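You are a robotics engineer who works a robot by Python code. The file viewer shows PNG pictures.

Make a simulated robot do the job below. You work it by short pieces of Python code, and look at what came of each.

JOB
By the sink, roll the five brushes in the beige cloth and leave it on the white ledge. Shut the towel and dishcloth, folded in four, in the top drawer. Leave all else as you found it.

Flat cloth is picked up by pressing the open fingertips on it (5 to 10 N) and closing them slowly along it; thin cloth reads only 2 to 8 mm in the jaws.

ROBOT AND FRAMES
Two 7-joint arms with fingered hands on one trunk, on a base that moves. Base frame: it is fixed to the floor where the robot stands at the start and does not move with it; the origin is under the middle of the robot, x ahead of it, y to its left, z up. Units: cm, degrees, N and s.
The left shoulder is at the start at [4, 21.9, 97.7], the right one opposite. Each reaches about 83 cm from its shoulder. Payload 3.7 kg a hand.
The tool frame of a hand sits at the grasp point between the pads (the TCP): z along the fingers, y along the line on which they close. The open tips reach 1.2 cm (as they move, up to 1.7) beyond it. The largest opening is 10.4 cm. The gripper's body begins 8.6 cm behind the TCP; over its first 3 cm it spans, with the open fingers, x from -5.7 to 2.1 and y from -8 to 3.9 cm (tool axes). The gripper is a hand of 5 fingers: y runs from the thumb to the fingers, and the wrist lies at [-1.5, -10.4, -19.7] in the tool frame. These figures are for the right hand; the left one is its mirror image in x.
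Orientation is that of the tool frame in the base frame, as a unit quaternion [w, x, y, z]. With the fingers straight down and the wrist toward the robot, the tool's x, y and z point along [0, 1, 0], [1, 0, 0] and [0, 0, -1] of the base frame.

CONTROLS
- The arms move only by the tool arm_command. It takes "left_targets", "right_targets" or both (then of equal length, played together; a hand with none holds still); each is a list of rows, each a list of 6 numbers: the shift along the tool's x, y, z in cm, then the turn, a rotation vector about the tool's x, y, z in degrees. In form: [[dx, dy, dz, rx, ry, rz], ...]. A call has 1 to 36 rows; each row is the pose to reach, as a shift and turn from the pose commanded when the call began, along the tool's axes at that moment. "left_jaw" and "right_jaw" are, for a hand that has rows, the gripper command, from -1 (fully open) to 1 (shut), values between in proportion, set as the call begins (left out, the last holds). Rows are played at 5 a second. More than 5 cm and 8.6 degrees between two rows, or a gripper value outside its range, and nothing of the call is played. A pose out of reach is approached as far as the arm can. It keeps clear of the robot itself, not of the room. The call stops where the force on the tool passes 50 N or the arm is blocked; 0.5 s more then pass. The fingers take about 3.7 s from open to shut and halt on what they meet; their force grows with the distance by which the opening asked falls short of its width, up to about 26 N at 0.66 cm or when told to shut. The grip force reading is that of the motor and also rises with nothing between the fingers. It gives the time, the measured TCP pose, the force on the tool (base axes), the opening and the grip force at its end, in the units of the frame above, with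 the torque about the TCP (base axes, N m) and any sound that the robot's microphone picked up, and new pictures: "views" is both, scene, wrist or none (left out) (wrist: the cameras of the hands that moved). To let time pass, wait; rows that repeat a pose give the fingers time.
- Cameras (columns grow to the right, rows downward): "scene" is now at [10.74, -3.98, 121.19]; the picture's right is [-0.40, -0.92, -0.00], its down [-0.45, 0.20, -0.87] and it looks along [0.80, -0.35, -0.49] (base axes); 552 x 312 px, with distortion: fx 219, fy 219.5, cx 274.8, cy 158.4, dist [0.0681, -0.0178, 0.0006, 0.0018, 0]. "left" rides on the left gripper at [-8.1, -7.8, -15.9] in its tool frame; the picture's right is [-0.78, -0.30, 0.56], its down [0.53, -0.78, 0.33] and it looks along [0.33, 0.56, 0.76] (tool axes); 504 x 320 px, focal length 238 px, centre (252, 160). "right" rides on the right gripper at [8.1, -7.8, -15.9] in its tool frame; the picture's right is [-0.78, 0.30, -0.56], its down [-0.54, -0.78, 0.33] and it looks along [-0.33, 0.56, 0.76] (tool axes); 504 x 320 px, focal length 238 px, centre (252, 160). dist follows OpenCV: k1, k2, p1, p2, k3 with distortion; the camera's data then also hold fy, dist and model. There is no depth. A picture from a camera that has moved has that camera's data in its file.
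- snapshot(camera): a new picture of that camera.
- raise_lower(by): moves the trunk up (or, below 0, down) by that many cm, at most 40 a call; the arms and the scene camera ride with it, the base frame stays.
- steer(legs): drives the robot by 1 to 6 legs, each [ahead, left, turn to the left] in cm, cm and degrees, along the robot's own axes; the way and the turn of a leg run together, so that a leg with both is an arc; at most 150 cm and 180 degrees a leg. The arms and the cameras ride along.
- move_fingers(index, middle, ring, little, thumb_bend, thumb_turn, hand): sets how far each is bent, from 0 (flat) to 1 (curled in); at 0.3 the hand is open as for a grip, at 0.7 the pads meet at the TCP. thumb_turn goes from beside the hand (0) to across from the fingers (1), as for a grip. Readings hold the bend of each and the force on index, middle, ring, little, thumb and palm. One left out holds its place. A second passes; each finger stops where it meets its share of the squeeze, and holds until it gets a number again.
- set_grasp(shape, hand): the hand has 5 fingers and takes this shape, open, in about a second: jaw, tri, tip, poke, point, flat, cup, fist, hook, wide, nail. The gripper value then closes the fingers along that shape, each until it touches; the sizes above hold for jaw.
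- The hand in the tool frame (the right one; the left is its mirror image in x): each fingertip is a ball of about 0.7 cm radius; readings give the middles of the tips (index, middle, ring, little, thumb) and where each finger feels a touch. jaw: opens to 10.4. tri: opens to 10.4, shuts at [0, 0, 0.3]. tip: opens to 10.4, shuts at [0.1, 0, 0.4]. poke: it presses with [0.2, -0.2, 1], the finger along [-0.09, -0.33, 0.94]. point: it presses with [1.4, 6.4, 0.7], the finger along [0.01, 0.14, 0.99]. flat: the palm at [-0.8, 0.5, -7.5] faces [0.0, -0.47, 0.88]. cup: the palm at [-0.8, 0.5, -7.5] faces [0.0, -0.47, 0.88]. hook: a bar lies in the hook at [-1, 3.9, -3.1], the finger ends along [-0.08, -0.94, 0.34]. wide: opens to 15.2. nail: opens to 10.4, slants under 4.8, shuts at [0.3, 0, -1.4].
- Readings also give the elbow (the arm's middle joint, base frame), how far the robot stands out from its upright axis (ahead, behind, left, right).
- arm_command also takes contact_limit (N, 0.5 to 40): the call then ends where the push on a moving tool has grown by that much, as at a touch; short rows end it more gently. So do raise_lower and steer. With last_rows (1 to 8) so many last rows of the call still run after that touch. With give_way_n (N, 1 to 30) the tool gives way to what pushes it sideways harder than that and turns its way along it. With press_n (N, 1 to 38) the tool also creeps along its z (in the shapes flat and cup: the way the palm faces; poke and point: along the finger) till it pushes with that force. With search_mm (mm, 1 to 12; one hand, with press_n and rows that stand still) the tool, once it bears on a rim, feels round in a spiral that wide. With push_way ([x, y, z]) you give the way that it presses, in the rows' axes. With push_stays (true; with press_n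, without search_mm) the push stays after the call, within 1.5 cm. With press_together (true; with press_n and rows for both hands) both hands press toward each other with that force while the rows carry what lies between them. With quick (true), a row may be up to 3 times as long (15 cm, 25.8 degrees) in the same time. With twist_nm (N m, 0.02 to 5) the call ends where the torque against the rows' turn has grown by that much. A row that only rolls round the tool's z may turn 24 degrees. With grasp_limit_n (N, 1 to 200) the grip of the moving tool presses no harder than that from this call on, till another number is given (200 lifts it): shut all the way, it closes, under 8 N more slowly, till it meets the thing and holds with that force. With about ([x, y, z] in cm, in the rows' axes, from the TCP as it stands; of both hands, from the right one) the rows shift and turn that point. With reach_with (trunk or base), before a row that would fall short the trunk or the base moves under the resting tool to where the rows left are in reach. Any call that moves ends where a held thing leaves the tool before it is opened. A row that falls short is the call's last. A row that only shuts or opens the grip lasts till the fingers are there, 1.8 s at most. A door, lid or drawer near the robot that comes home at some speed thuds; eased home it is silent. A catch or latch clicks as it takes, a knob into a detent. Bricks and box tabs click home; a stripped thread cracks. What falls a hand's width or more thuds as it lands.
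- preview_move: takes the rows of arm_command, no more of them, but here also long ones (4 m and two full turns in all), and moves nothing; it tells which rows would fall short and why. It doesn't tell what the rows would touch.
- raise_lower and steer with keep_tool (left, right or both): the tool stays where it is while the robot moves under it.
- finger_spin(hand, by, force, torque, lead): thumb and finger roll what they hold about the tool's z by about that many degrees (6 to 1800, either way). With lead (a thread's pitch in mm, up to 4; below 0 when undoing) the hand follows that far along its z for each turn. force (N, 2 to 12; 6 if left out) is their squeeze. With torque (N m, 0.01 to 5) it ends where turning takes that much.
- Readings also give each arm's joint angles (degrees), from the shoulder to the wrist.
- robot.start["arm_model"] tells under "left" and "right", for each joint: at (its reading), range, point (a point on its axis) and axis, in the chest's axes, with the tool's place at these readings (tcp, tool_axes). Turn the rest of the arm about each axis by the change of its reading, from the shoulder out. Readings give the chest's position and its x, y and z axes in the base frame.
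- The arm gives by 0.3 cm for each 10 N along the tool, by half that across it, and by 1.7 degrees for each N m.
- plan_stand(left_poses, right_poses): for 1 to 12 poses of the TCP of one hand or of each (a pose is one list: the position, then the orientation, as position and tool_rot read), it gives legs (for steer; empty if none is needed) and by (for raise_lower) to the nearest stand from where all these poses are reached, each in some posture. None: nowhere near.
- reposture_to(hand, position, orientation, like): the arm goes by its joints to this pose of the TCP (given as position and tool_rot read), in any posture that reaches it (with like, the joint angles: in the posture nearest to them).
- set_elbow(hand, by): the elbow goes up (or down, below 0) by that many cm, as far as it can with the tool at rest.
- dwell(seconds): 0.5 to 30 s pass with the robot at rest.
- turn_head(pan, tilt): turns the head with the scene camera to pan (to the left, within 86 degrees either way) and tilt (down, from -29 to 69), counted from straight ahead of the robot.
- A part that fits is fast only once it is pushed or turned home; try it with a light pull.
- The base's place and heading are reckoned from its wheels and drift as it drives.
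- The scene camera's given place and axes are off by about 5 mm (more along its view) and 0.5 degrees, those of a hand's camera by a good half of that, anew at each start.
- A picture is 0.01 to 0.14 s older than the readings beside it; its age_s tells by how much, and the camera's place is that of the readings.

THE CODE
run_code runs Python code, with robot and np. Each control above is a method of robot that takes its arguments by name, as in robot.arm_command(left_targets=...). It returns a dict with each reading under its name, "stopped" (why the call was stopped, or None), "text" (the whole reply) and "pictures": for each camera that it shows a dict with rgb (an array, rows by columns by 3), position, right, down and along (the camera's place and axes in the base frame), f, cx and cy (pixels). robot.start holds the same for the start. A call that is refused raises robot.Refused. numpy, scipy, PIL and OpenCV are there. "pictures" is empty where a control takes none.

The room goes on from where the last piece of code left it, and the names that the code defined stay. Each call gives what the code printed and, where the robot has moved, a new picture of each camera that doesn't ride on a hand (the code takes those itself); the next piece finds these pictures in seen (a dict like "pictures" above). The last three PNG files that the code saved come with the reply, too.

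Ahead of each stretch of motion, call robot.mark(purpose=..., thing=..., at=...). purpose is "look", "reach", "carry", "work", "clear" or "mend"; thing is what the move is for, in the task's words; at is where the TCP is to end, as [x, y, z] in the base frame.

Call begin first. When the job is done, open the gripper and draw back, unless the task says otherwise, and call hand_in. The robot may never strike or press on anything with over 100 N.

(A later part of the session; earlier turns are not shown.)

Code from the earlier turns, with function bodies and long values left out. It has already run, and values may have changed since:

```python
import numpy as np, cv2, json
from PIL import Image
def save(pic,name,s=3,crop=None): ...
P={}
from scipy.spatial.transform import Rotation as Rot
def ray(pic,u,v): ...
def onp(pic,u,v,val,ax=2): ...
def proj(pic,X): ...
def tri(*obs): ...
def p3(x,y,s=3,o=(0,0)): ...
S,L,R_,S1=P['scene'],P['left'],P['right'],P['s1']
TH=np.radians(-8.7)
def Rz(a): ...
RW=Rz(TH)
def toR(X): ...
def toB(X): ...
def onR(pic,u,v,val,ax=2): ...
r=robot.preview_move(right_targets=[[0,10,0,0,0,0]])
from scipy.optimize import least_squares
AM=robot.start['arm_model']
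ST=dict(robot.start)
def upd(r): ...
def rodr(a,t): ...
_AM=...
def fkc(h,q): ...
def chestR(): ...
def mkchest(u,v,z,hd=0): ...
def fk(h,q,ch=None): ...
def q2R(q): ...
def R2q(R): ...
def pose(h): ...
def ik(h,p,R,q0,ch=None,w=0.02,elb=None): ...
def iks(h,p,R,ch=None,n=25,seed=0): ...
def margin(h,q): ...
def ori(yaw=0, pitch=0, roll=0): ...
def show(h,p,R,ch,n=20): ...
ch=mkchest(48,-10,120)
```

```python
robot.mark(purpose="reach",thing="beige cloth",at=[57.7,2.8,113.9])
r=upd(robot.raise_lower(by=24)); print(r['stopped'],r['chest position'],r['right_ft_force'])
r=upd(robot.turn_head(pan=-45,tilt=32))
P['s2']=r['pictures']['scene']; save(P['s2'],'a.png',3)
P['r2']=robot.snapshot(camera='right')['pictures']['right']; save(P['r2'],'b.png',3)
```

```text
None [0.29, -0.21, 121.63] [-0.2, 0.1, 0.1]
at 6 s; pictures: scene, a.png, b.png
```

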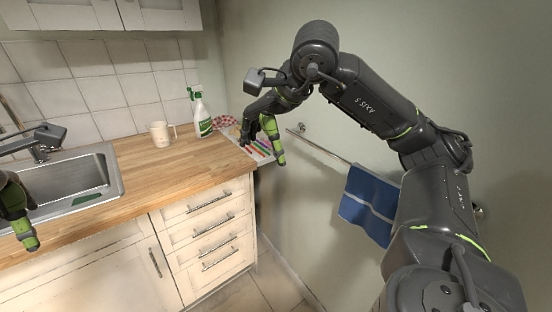

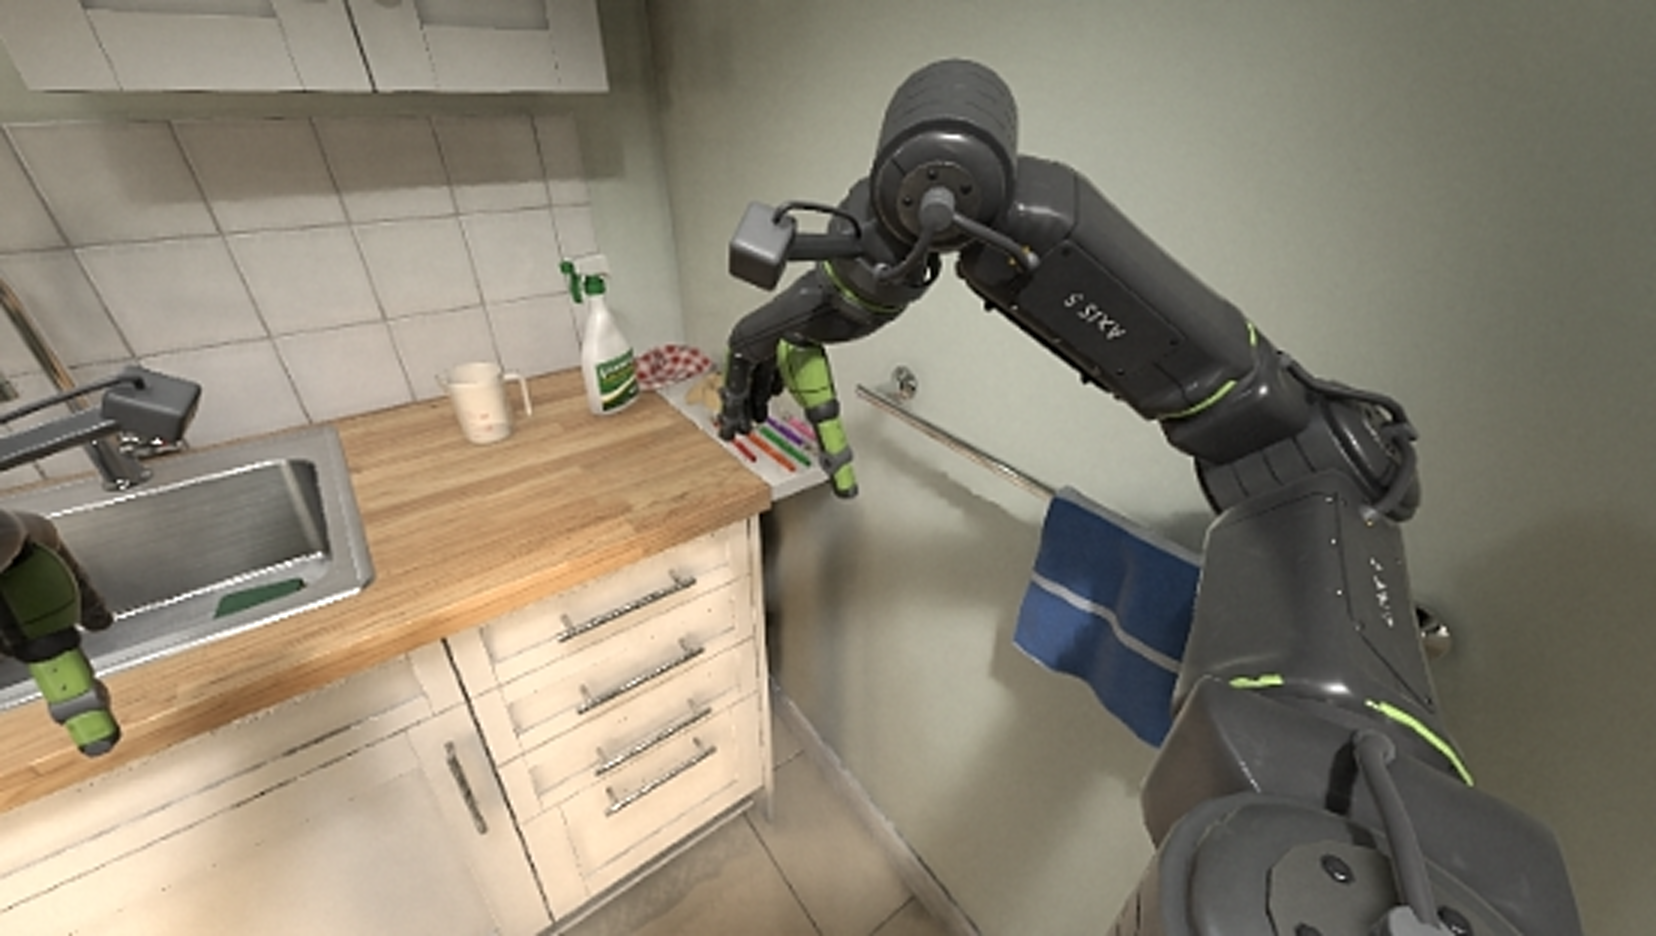

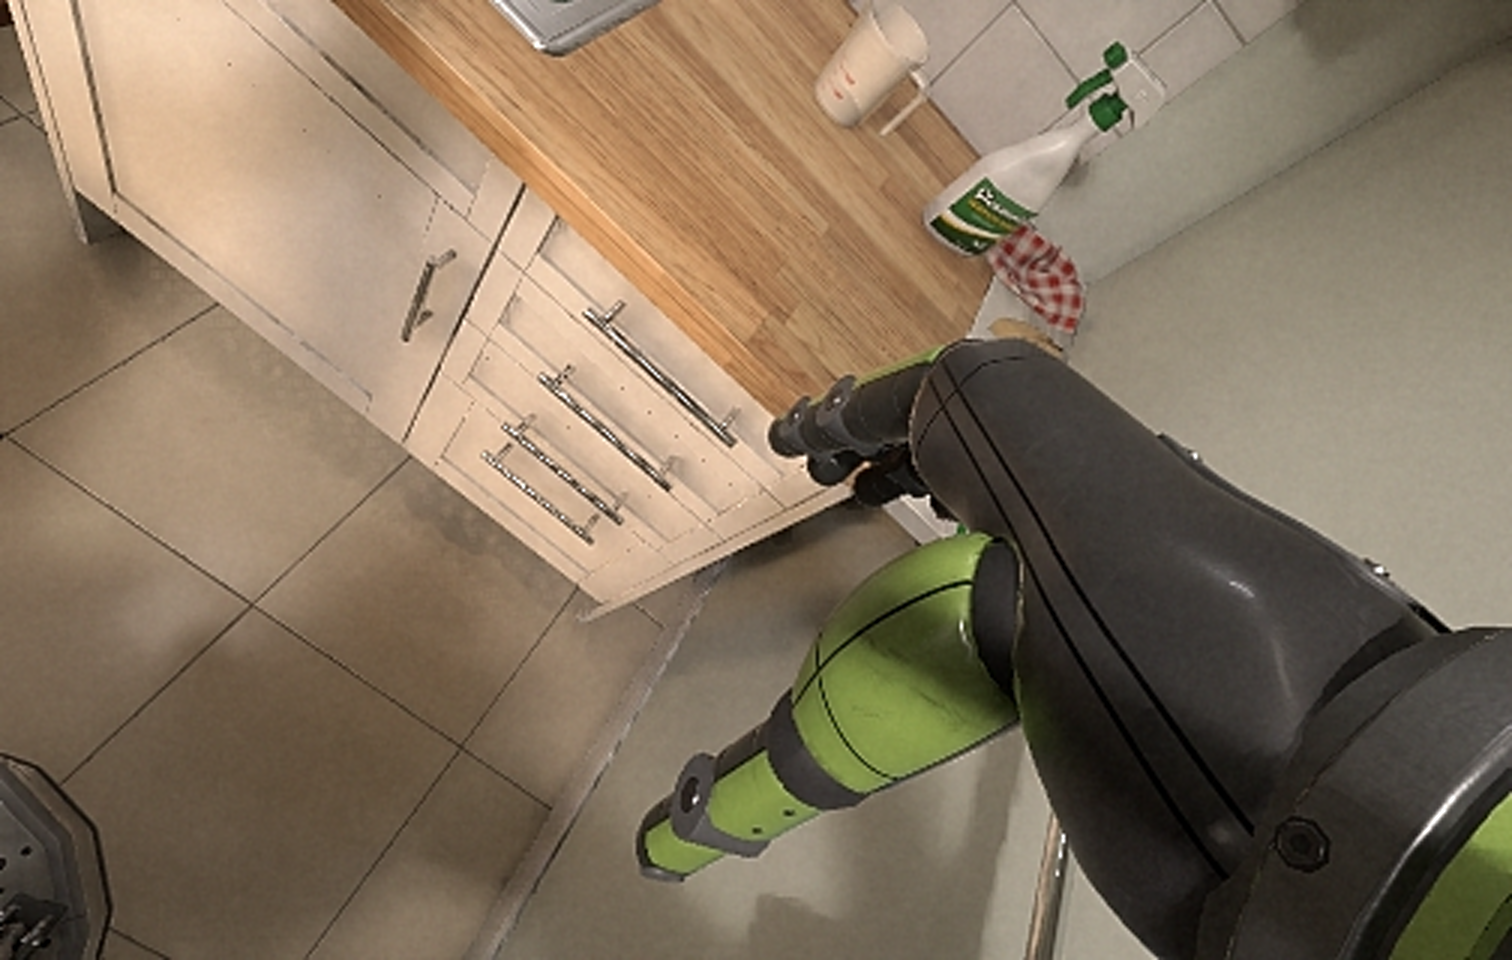

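```python
S2,R2=P['s2'],P['r2']
def T(n,*obs):
    X,e=tri(*[(o[0],*p3(o[1],o[2])) for o in obs]); print(n,toR(X),e); return toR(X)
T('counter corner',(S,1022,373),(S2,770,487),(R_,1134,394))
T('sink corner',(S,625,386),(S2,372,583),(R2,555,55))
T('sink back corner',(S,627,288),(S2,333,424))
T('red end',(S,1012,355),(S2,753,459),(R_,1163,347))
T('orange end',(S2,793,469),(R_,1183,426))
T('green end',(S2,808,464),(R_,1206,453))
T('rose near',(S1,1168,295),(S2,1432,632))
T('towel far bottom',(S,1382,585),(S1,812,472),(S2,1014,640))
T('towel far top',(S1,835,258),(S2,1062,487))
T('handle L',(S,772,489),(R_,708,143),(S1,178,609),(S2,559,639),(R2,586,313))
T('handle R',(S,920,468),(R_,893,333),(S1,411,511),(S2,695,580),(R2,735,443))
T('spray nozzle',(S,850,133),(S1,120,118),(S2,567,267),(R2,1114,54))
T('dishcloth right',(R_,1262,221),(R2,1070,333))
T('jug handle bottom',(S,784,294),(S1,104,346),(S2,528,415),(R2,883,133))
for vv in(-62,-66): print('rose far',onR(S2,*p3(904,382),vv,1),'rail end',onR(S2,*p3(858,391),vv+6,1))
print('cupboard',onR(S2,*p3(607,92),112,0),onR(S2,*p3(580,113),145,0))
print('corner wall',onR(S2,*p3(683,330),145,0),onR(S,*p3(950,250),145,0))
save(S2,'a.png',8,(190,100,300,180))
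```

```text
counter corner [ 80.5 -47.3  91.5] [0.81, 0.16, 0.93]
sink corner [93.1  1.9 90. ] [0.12, 0.19, 0.07]
sink back corner [142.2   1.3  90.6] [0.37, 0.37]
red end [ 89.4 -50.2  91. ] [0.41, 0.51, 0.77]
orange end [ 80.6 -51.9  92.7] [0.45, 0.45]
green end [ 79.9 -54.2  93. ] [0.48, 0.48]
rose near [ 13.5 -63.6 107.6] [0.49, 0.49]
towel far bottom [ 41.6 -56.4  86.8] [0.17, 0.13, 0.07]
towel far top [ 40.4 -57.9 108.3] [0.39, 0.39]
handle L [ 82.3 -14.7  79.1] [0.43, 0.27, 0.57, 0.27, 0.4]
handle R [ 82.7 -34.9  78.7] [0.22, 0.38, 0.24, 0.48, 0.21]
spray nozzle [121.  -36.  116.6] [0.23, 0.19, 0.29, 0.27]
dishcloth right [123.8 -61.3  93.7] [0.28, 0.28]
jug handle bottom [123.6 -25.3  92.6] [0.21, 0.42, 0.49, 0.31]
rose far [ 69.  -62.  108.4] rail end [ 71.3 -56.  107.9]
rose far [ 73.2 -66.  105.9] rail end [ 76.2 -60.  105. ]
cupboard [112.  -43.7 140.1] [145.  -50.5 135.5]
corner wall [145.  -64.8  93. ] [145.  -65.6  93.6]
at 6 s; pictures: a.png
```

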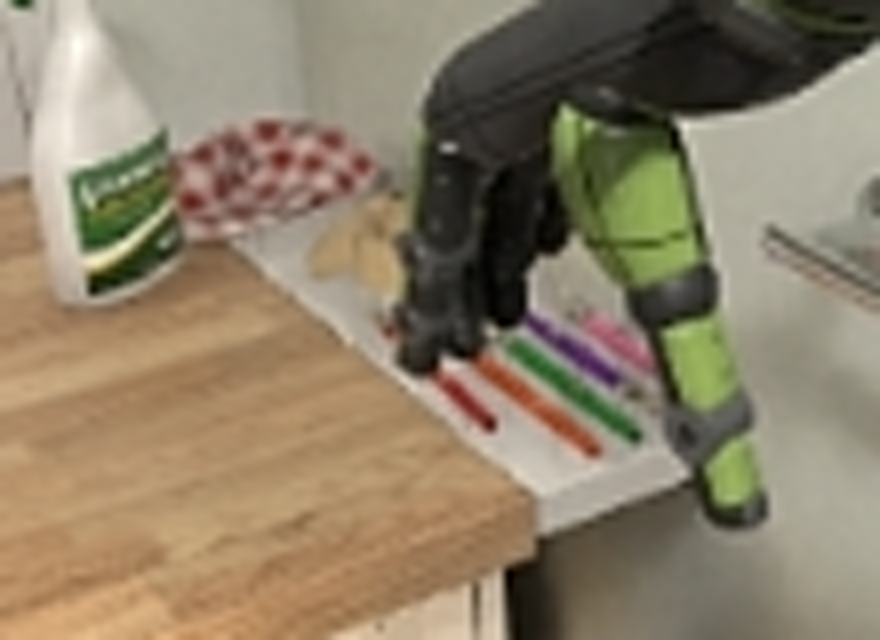

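```python
T('base corner',(R_,55,825),(R2,95,835))
from scipy.spatial.transform import Slerp
def dense(p0,R0,wps,step=4.0,astep=7.5,ease=True,blend=3.0):
    # wps: list of (p,R) in room frame -> dense list of poses, corners rounded
    Ps=[np.array(p0,float)]+[np.array(w[0],float) for w in wps]; Rs=[R0]
    for w in wps: Rs.append(w[1] if w[1] is not None else Rs[-1])
    stp=[(w[2] if len(w)>2 else step) for w in wps]
    cost=[max(np.linalg.norm(Ps[i+1]-Ps[i])/stp[i],np.degrees(Rot.from_matrix(Rs[i].T@Rs[i+1]).magnitude())/astep,1e-3) for i in range(len(wps))]
    ts=np.concatenate([[0],np.cumsum(cost)]); sl=Slerp(ts,Rot.from_matrix(np.array(Rs))); Ps=np.array(Ps)
    def f(t):
        t=np.clip(t,0,ts[-1]); return np.array([np.interp(t,ts,Ps[:,k]) for k in range(3)]),sl(t).as_matrix()
    return f,ts[-1]
def sample(f,Tt,n,ease=True):
    if ease and n>=4:
        w=np.ones(n); w[0]=w[-1]=.5
    else: w=np.ones(n)
    s=np.cumsum(w)/w.sum()
    return [f(Tt*x) for x in s]
def torows(h,poses):
    p0,R0=pose(h)
    return [[*map(float,R0.T@(p-p0)),*map(float,np.degrees(Rot.from_matrix(R0.T@R).as_rotvec()))] for p,R in poses]
def plan(left=None,right=None,step=4.0,astep=7.0,hold=0,n=None):
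    fs={}
    for h,w in(('left',left),('right',right)):
        if w is not None: fs[h]=dense(*pose(h),w,step,astep)
    m=int(np.ceil(max(v[1] for v in fs.values())-1e-6)); m=max(m,1)
    if m>=3: m+=1
    if n: m=max(m,n)
    out={}
    for h,(f,Tt) in fs.items():
        ps=sample(f,Tt,m); out[h]=ps+[ps[-1]]*hold
    return out
def rep(r,hs=('left','right')):
    print('t',r.get('time_s'),'stopped:',r['stopped'])
    for h in hs:
        p,R=pose(h)
        print(' ',h,p,'z',R[:,2].round(2).tolist(),'yaw',round(float(np.degrees(np.arctan2(R[1,1],R[0,1])))),'F',toR(ST[h+'_ft_force']),'w',ST[h+'_grip_width'],'gf',ST[h+'_gripper_force'],'ff',ST[h+'_finger forces'],'elb',toR(ST[h+'_elbow']),'q',np.round(ST[h+'_joint angles']))
    for k in r:
        if 'sound' in k: print('  ',k,r[k])
def go(left=None,right=None,step=4.0,astep=7.0,hold=0,n=None,pv=False,lj=None,rj=None,quiet=False,**kw):
    pl=plan(left,right,step,astep,hold,n)
    a={h+'_targets':torows(h,ps) for h,ps in pl.items()}
    if pv:
        r=robot.preview_move(**a); print(len(list(a.values())[0]),'rows:',r['text'].split('\n')[0][:600]); return r
    if lj is not None: a['left_jaw']=lj
    if rj is not None: a['right_jaw']=rj
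    r=upd(robot.arm_command(**a,**kw))
    if not quiet: rep(r,list(pl))
    return r
def mark(purpose,thing,at): robot.mark(purpose=purpose,thing=thing,at=[round(float(x),1) for x in toB(at)])
def snap(c,name=None,s=3,crop=None):
    p=robot.snapshot(camera=c)['pictures'][c]
    if name: save(p,name,s,crop)
    return p
c,C=chestR(); print(c)
pR=c*[1,1,0]+C@[33,-25,0]+[0,0,108]; RR=C@ori(5,12)
show('right',pR,RR,None,30)
pL=c*[1,1,0]+C@[35,22,0]+[0,0,108]; RL=C@ori(-10,12)
show('left',pL,RL,None,20)
```

```text
base corner [ 28.  -14.1  45.7] [0.83, 0.83]
[  0.3  -0.1 121.6]
  none
  none
at 6 s; pictures: none, as the robot has not moved
```

```python
pR=c*[1,1,0]+C@[44,-24,0]+[0,0,106]; RR=C@ori(0,12)
show('right',pR,RR,None,30)
pL=c*[1,1,0]+C@[44,22,0]+[0,0,106]; RL=C@ori(-10,12)
show('left',pL,RL,None,20)
qR,e=ik('right',pR,RR,[10,15,0,125,10,-100,0]); print(qR,e)
def jpath(h,q1,n=10):
    q0=np.array(ST[h+'_joint angles'])
    for t in np.linspace(0,1,n+1):
        p,R,pts=fk(h,q0+(q1-q0)*t); print(round(t,1),'tcp',p,'elb',pts[3],'wr',pts[5])
jpath('right',qR)
```

```text
[  28.   22.   -1.  137.   21. -113.   18.] elbow [ 24.7 -30.1  96.6] m 2
   [  28.   24.   -3.  137.   23. -112.   21.] elbow [ 24.7 -31.5  97.1] m 3
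   [ 35.  51. -21. 137.  39. -97.  47.] elbow [ 24.3 -42.9 106. ] m 7
   [  40.   57.  -28.  137. -139.   92. -128.] elbow [ 24.2 -44.8 108.8] m 7
   [ 53.  66. -45. 137.  44. -84.  61.] elbow [ 23.9 -47.2 114.2] m 7
   [  67.   70.  -61.  137. -134.   79. -114.] elbow [ 23.8 -48.  117.6] m 7
   [-34. 123.  28. 137.  45. -52.  94.] elbow [ 22.8 -45.1 135.7] m 7
   [  29.   16.    1.  136.   25. -113.    9.] elbow [15.6 33.6 96. ] m 2
   [  29.   16.    1.  136.   25. -113.    9.] elbow [15.6 33.6 96. ] m 2
   [ 37.  53. -23. 136.  45. -90.  41.] elbow [ 10.4  48.8 107. ] m 8
   [ 39.  56. -27. 136.  46. -87.  44.] elbow [ 10.   49.6 108.4] m 8
   [ 42.  58. -30. 136.  47. -85.  46.] elbow [  9.8  50.2 109.5] m 8
   [ 52.  65. -44. 136.  48. -78.  52.] elbow [  9.   51.9 113.8] m 8
   [  67.   69.  -60.  136. -130.   73. -123.] elbow [  8.5  52.8 117.5] m 8
   [-24. 145.   9. 136.  26. -29. 120.] elbow [ 10.4  41.9 144.8] m 2
[  28.2   21.5   -1.3  137.1   21.4 -113.    18. ] 4.452653455124867e-05
0.0 tcp [ 43.7 -27.7 121.2] elb [ 20.2 -50.1 123.4] wr [ 33.7 -30.8 140.9]
0.1 tcp [ 42.9 -14.4 123.9] elb [ 23.  -48.8 122.5] wr [ 34.5 -27.9 139.6]
0.2 tcp [ 38.6  -4.8 130.4] elb [ 25.5 -47.2 120.9] wr [ 35.1 -25.5 138.2]
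0.3 tcp [ 34.8  -1.3 139.4] elb [ 27.6 -45.4 118.7] wr [ 35.3 -23.4 136.5]
0.4 tcp [ 34.7  -3.6 147.7] elb [ 29.2 -43.5 116. ] wr [ 35.4 -21.9 134.8]
0.5 tcp [ 39.4  -9.5 152. ] elb [ 30.2 -41.4 112.9] wr [ 35.3 -20.8 133.1]
0.6 tcp [ 46.9 -15.7 149.8] elb [ 30.5 -39.3 109.6] wr [ 35.2 -20.1 131.3]
0.7 tcp [ 53.8 -19.8 141.4] elb [ 30.1 -37.1 106.2] wr [ 34.9 -19.8 129.4]
0.8 tcp [ 56.9 -20.8 129. ] elb [ 29.  -34.8 102.8] wr [ 34.6 -19.9 127.4]
0.9 tcp [ 54.6 -19.4 116.2] elb [ 27.2 -32.5  99.5] wr [ 34.1 -20.3 125.3]
1.0 tcp [ 47.4 -17.2 105.9] elb [ 24.7 -30.1  96.6] wr [ 33.5 -20.9 123. ]
at 6 s; pictures: none, as the robot has not moved
```

```python
pR=c*[1,1,0]+C@[50,-20,0]+[0,0,105]; RR=C@ori(-5,15)
qR,e=ik('right',pR,RR,[28,21,-1,130,21,-100,18],w=.05); print(qR,e,fk('right',qR)[2][3])
def repost(h,p,R,like):
    r=upd(robot.reposture_to(hand=h,position=[float(x) for x in toB(p)],orientation=R2q(RW@R),like=[float(x) for x in like])); rep(r,[h]); return r
mark('reach','beige cloth',pR)
try: r=repost('right',pR,RR,qR)
except robot.Refused as e: print('refused',e)
```

```text
[  32.3   16.4  -13.6  126.9    6.9 -104.9   23.4] 6.59889208561979e-05 [ 26.5 -26.8  96.9]
t 11.7 stopped: None
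  right [ 52.7 -12.3 104.9] z [0.25, 0.02, -0.97] yaw 4 F [-0.2  0.2  0.6] w 10.38 gf 0.1 ff [0.0, 0.0, 0.1, 0.1, 0.1, 0.0] elb [ 29.1 -39.3 107.4] q [ 49.  44. -41. 127.  27. -95.  56.]
at 12 s; pictures: scene
```

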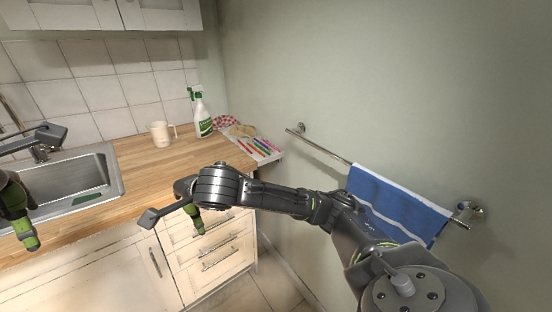

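```python
S3=P['s3']=seen['scene']
save(S3,'a.png',10,(195,100,300,175))
save(S3,'b.png',6,(330,145,500,260))
P['r3']=snap('right','c.png',3)
```

```text
at 12 s; pictures: a.png, b.png, c.png
```

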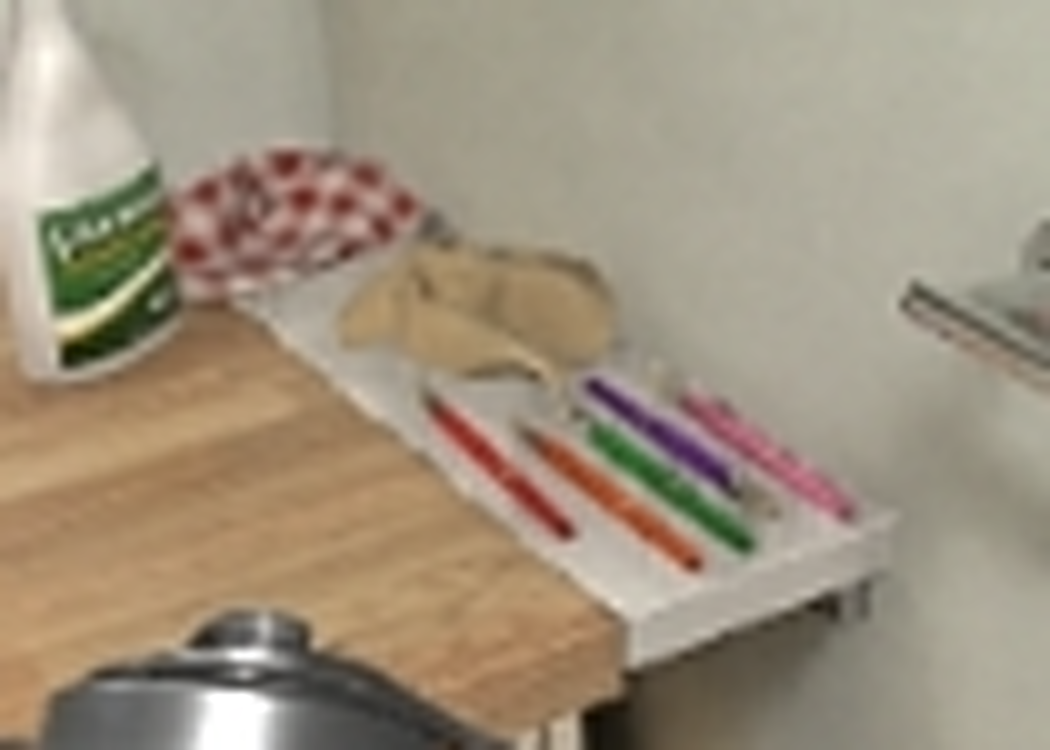

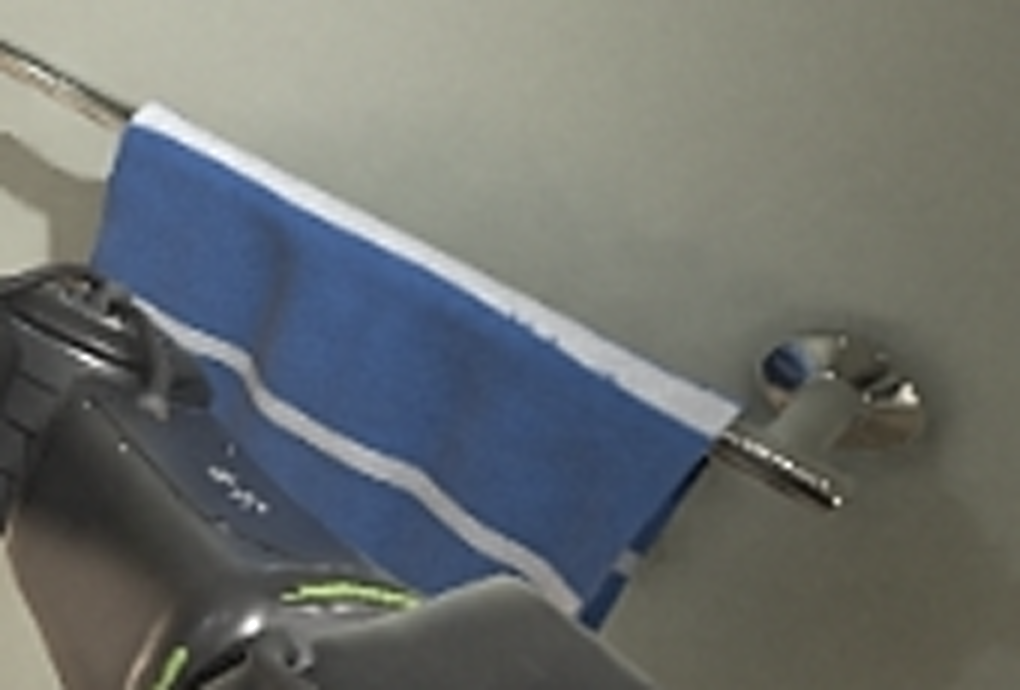

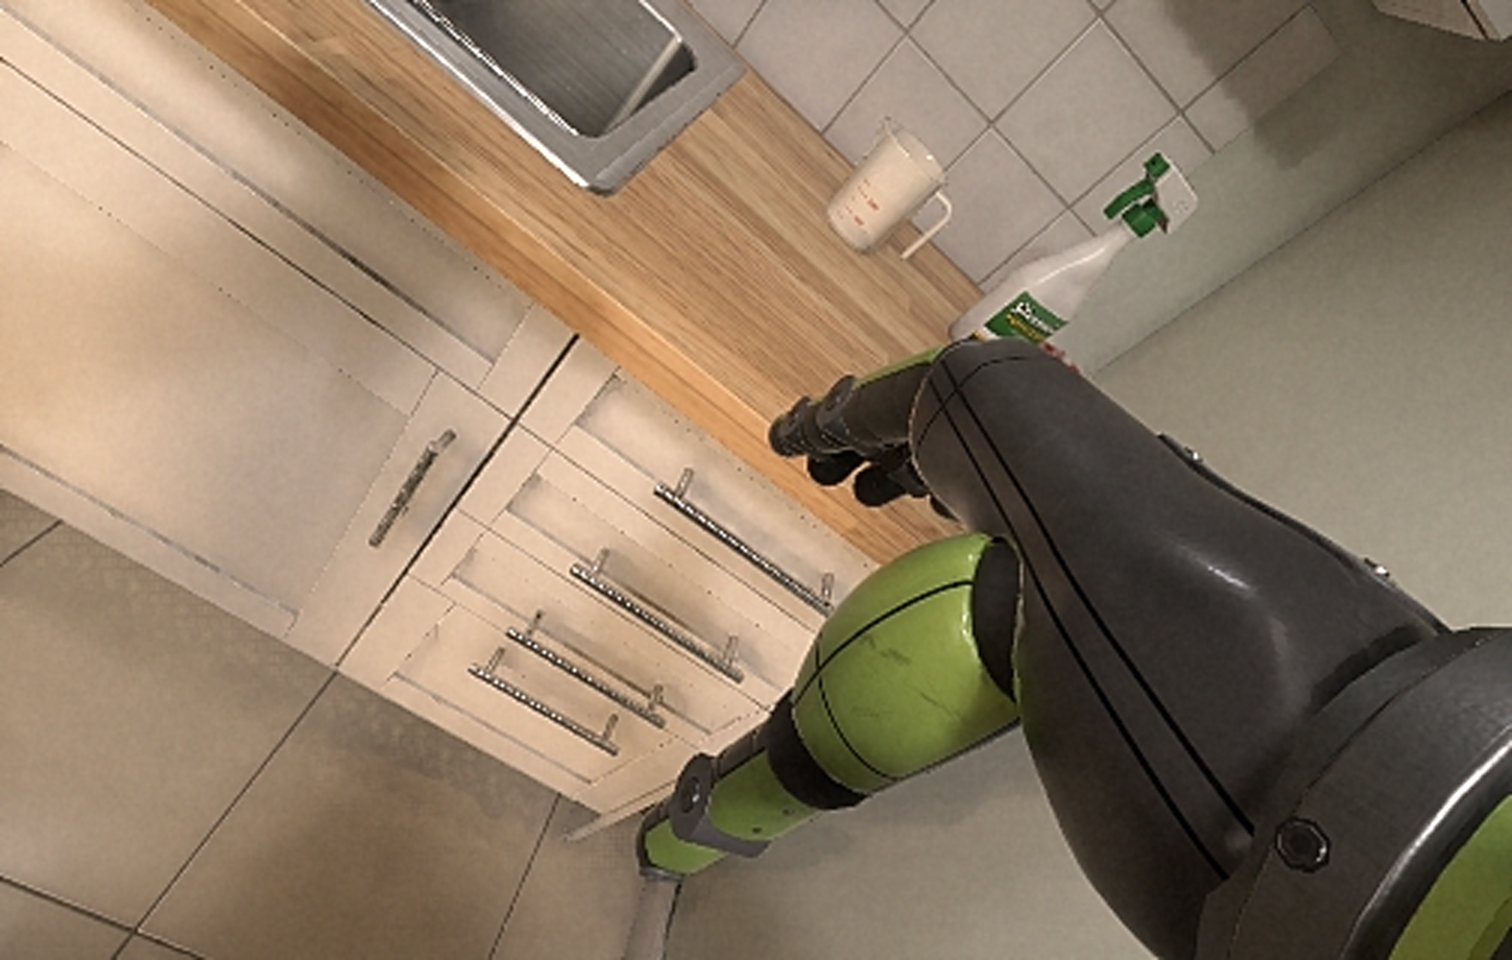

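```python
print([toB(onR(R2,*p3(*q),z)) for q in [(97,835),(110,925),(30,765)] for z in (25,40)])
def basepose():
    x,y,hd=ST['robot x, y, heading']; p=toR([x,y,0]); return p[0],p[1],hd-np.degrees(TH)
def leg(u,v,hd,frm=None):
    u0,v0,h0=frm or basepose(); th=np.radians(hd-h0); d=Rz(-np.radians(h0))@np.array([u-u0,v-v0,0])
    a=Rz(-th/2)@d/(np.sinc(th/2/np.pi)); return [round(float(a[0]),2),round(float(a[1]),2),round(float(np.degrees(th)),2)]
print(basepose(),leg(50,-6,0))
mark('reach','beige cloth',[100,-26,105])
r=upd(robot.steer(legs=[leg(50,-6,0)])); rep(r); print(basepose(),r['stands out'])
r=upd(robot.turn_head(pan=-32,tilt=45))
P['s4']=r['pictures']['scene']; save(P['s4'],'a.png',3)
P['r4']=snap('right','b.png',2)
P['l4']=snap('left','c.png',2)
```

```text
[array([ 23.2, -16.6,  25. ]), array([ 24.3, -17.9,  40. ]), array([ 16.4, -23. ,  25. ]), array([ 18.4, -23.4,  40. ]), array([26.9, -7. , 25. ]), array([27.6, -9.6, 40. ])]
(np.float64(0.06687267422088197), np.float64(-0.04034904512560103), np.float64(8.5)) [49.4, -9.65, -8.5]
t 15.4 stopped: None
  left [107.1  -3.1 113.9] z [-0.0, 0.0, -1.0] yaw 0 F [-0.3 -0.1 -0.4] w 10.36 gf 0.1 ff [0.1, 0.0, 0.0, 0.0, 0.0, 0.1] elb [ 84.7  22.6 121.8] q [ 89.  15. -65.  84.  52. -97.  59.]
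  right [ 99.7 -26.  105. ] z [0.26, -0.02, -0.97] yaw -5 F [-0.   0.2  0.4] w 10.38 gf 0.0 ff [0.1, 0.0, 0.0, 0.0, 0.0, 0.1] elb [ 72.2 -49.  107.4] q [ 49.  44. -41. 127.  27. -95.  56.]
(np.float64(49.47438961592148), np.float64(-6.248357554749984), np.float64(-0.10000000000000142)) [65.0, 30.0, 36.0, 51.0]
at 17 s; pictures: scene, a.png, b.png, c.png
```

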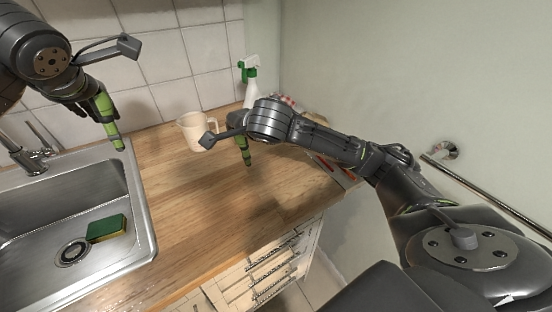

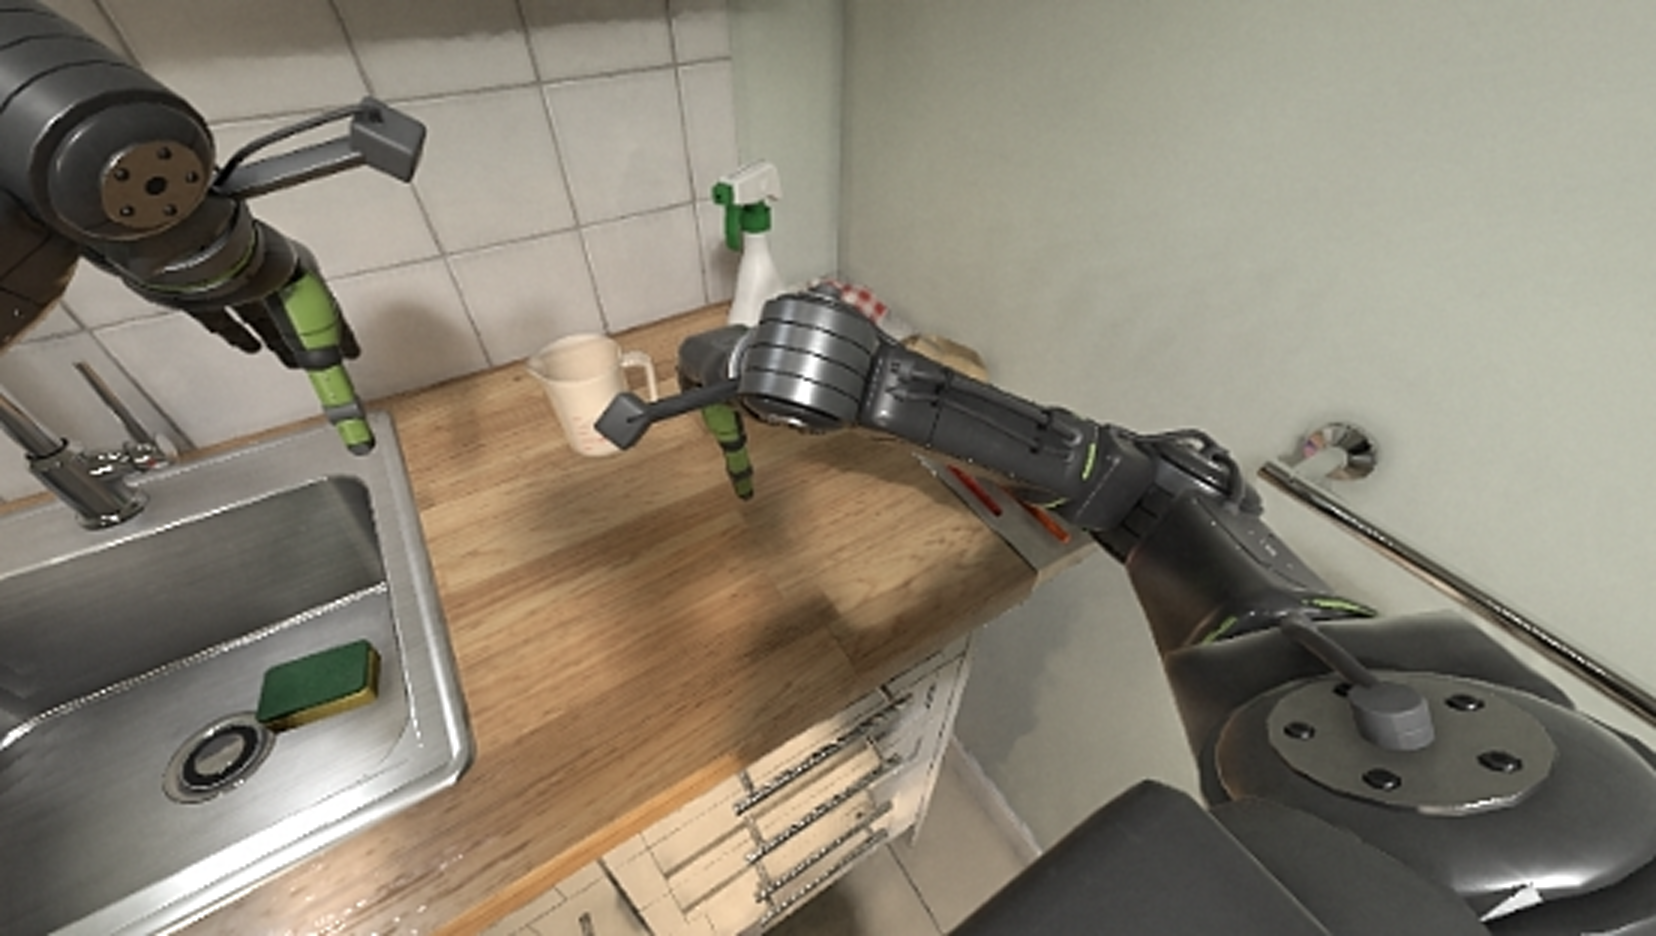

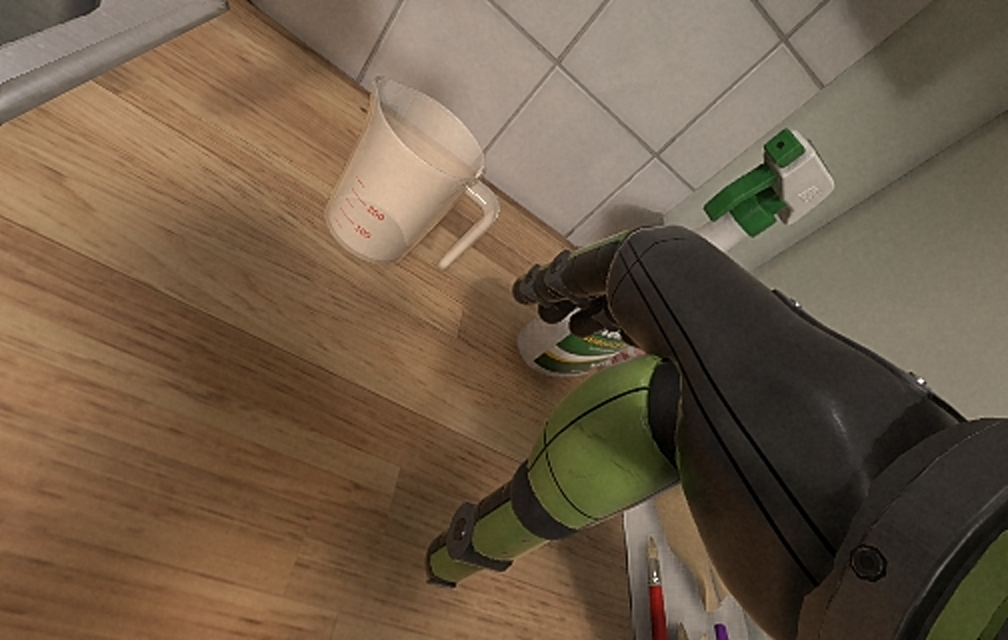

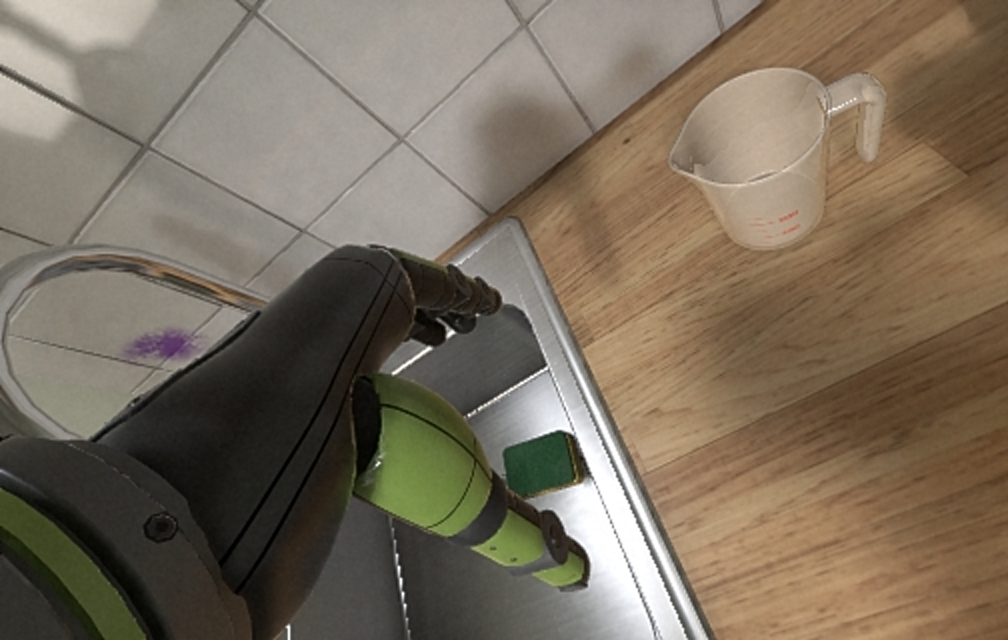

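```python
def top(pic,name=None,ur=(80,130),vr=(-68,6),z=90,s=14,grid=5,pts=None):
    us=np.arange(ur[1],ur[0],-1/s); vs=np.arange(vr[1],vr[0],-1/s)
    V,U=np.meshgrid(vs,us); X=np.stack([U.ravel(),V.ravel(),np.full(U.size,z)],1)
    B=toB(X); px=proj(pic,B); dep=(B-pic['position'])@pic['along']
    cc=(B-pic['position']); rad=np.hypot(cc@pic['right'],cc@pic['down'])/np.maximum(dep,1e-3)
    px[(dep<=0)|(rad>1.7)]=-100
    im=cv2.remap(pic['rgb'],px[:,0].reshape(U.shape).astype('f4'),px[:,1].reshape(U.shape).astype('f4'),cv2.INTER_CUBIC)
    if grid:
        ov=im.copy()
        for u in range(int(np.ceil(ur[0]/grid))*grid,int(ur[1])+1,grid):
            y=int(round((ur[1]-u)*s)); cv2.line(ov,(0,y),(im.shape[1],y),(0,255,255),1)
        for v in range(int(np.ceil(vr[0]/grid))*grid,int(vr[1])+1,grid):
            x=int(round((vr[1]-v)*s)); cv2.line(ov,(x,0),(x,im.shape[0]),(0,255,255),1)
        im=cv2.addWeighted(ov,.3,im,.7,0)
        for u in range(int(np.ceil(ur[0]/grid))*grid,int(ur[1])+1,grid):
            cv2.putText(im,str(u),(2,int((ur[1]-u)*s)-2),0,.45,(255,255,0),1)
        for v in range(int(np.ceil(vr[0]/grid))*grid,int(vr[1])+1,grid):
            cv2.putText(im,str(v),(int((vr[1]-v)*s)+2,im.shape[0]-4),0,.45,(255,255,0),1)
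    if pts is not None:
        for p in pts: cv2.circle(im,(int((vr[1]-p[1])*s),int((ur[1]-p[0])*s)),4,(255,0,255),1)
    if name: Image.fromarray(im).save(name)
    return im
mark('reach','beige cloth',pose('right')[0])
r=upd(robot.set_elbow(hand='right',by=-9)); rep(r,['right'])
P['s5']=snap('scene','a.png',6,(230,60,390,210))
top(P['s5'],'b.png',ur=(80,146))
top(P['r4'],'c.png',ur=(80,146),s=10)
```

```text
t 17.8 stopped: None
  right [ 99.8 -26.  104.8] z [0.25, -0.02, -0.97] yaw -5 F [-0.3  0.6  0.5] w 10.38 gf 0.1 ff [0.0, 0.1, 0.0, 0.0, 0.1, 0.0] elb [ 71.7 -39.8  98.7] q [  34.   24.  -19.  127.   12. -104.   32.]
at 18 s; pictures: scene, a.png, b.png, c.png
```

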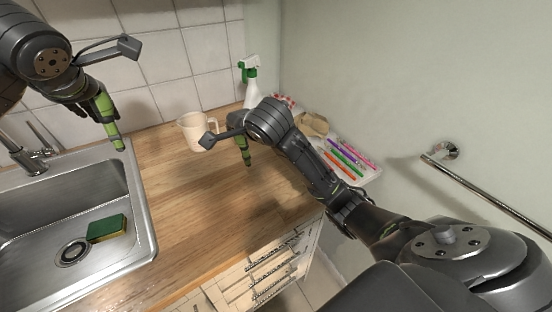

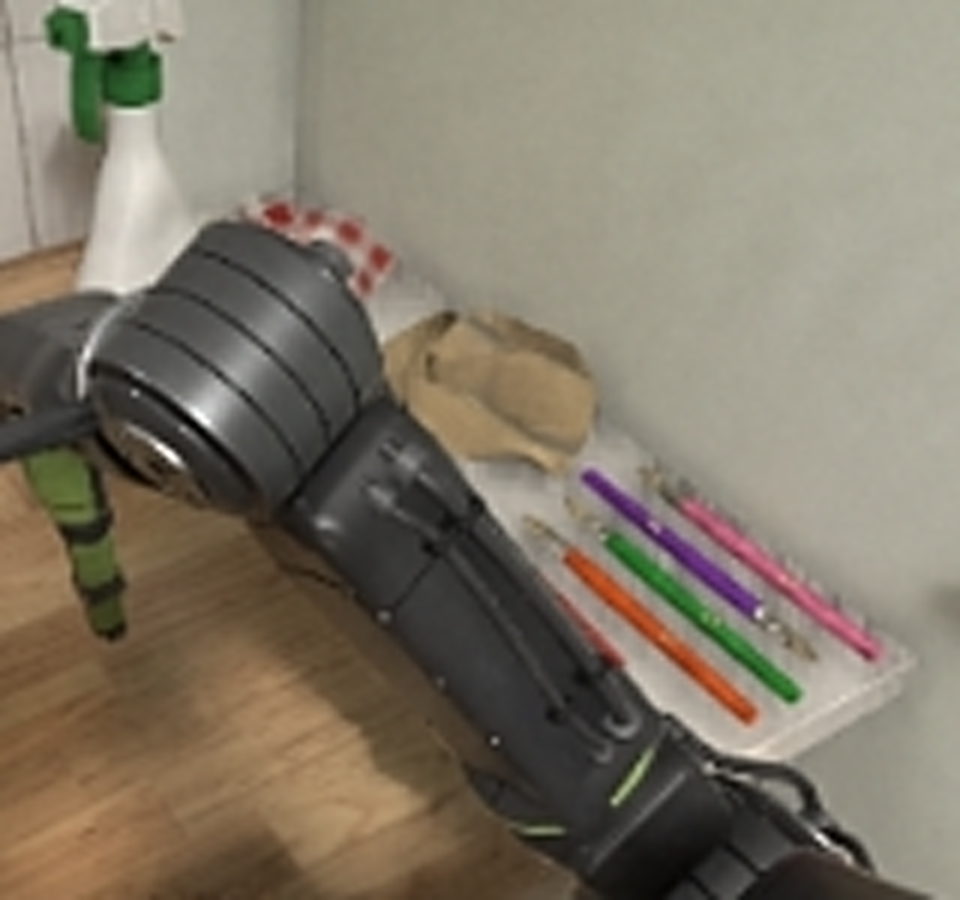

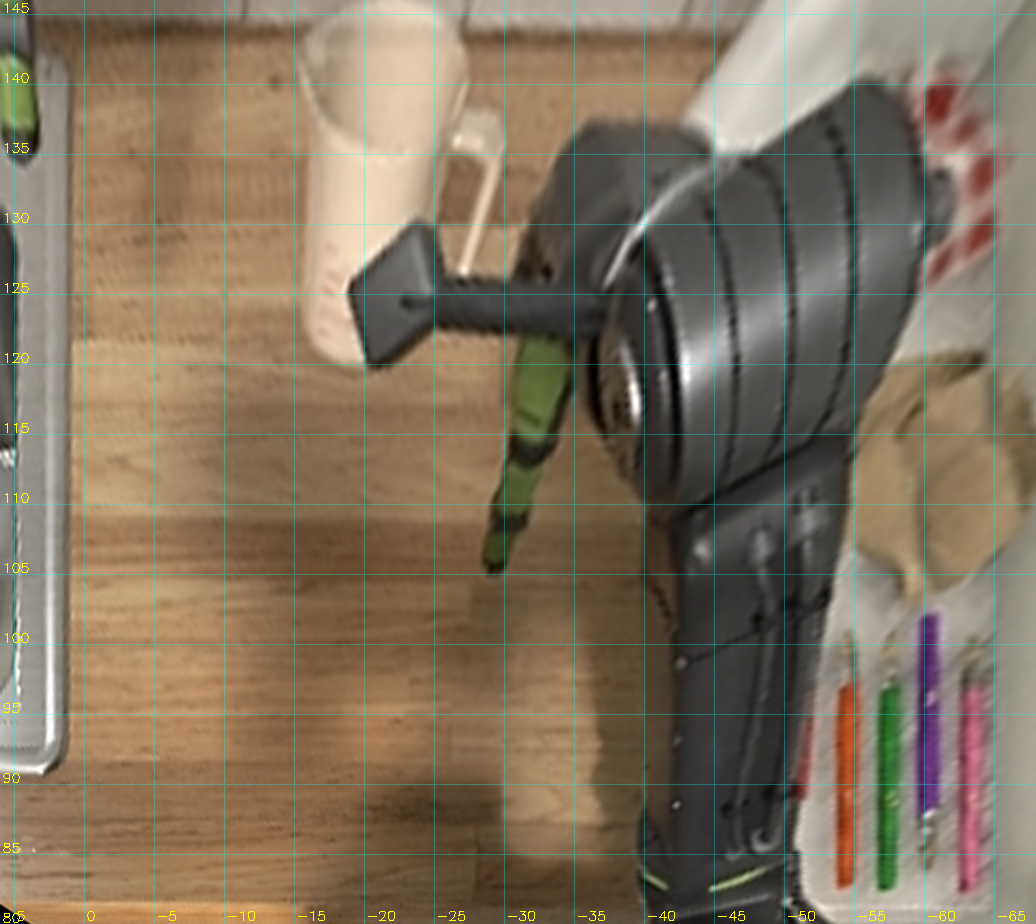

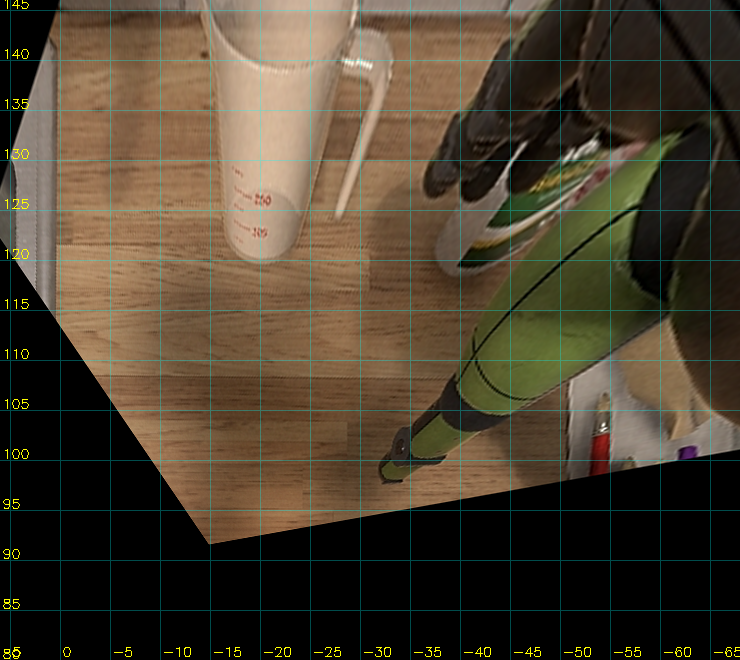

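```python
def elbcircle(h,p,R,ch=None):
    c,C=ch if ch is not None else chestR()
    sx=1 if h=='right' else -1
    sh=c+C@[3.88,-21.8*sx,0]; w=np.array(p)+R@[-1.5*sx,-10.4,-19.7]; d=np.linalg.norm(w-sh); a,b=31.8,29.4
    x=(d*d+a*a-b*b)/(2*d); rr=np.sqrt(max(a*a-x*x,0)); n=(w-sh)/d
    dn=np.array([0,0,-1.])+n*n[2]; dn/=np.linalg.norm(dn); out=np.cross(dn,n)*sx
    return d,[(sh+n*x+rr*(dn*np.cos(t)+out*np.sin(t))).round(1) for t in np.radians([0,25,55])]
pH=np.array([108,-54.5,104]); RH=ori(-15,12)
print(elbcircle('right',*pose('right')),elbcircle('right',pH,RH),elbcircle('right',(pH+pose('right')[0])/2,RH))
go(right=[(pH,RH)],pv=True)
mark('reach','beige cloth',pH)
r=go(right=[(pH,RH)],rj=-0.2)
P['r6']=snap('right','a.png',3)
```

```text
(np.float64(30.935583453763687), [array([ 71.2, -26.9,  95.1]), array([ 71.8, -38. ,  97.6]), array([ 72.4, -48.4, 106.3])]) (np.float64(47.01494805908043), [array([ 74.9, -40.7, 101.8]), array([ 70.6, -47.7, 103.6]), array([ 66.6, -54.4, 110.1])]) (np.float64(37.43412628134835), [array([ 73.5, -33.4,  97.4]), array([ 70.7, -43.2,  99.7]), array([ 68.1, -52.4, 107.7])])
9 rows: every row is in reach
t 20.1 stopped: None
  right [108.1 -54.6 104.1] z [0.2, -0.05, -0.98] yaw -15 F [-0.   0.8  0.4] w 6.12 gf 0.1 ff [0.1, 0.1, 0.0, 0.0, 0.0, 0.1] elb [ 69.7 -48.9 104.5] q [ 38.  42.   3.  88.  31. -80.   8.]
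at 20 s; pictures: scene, a.png
```

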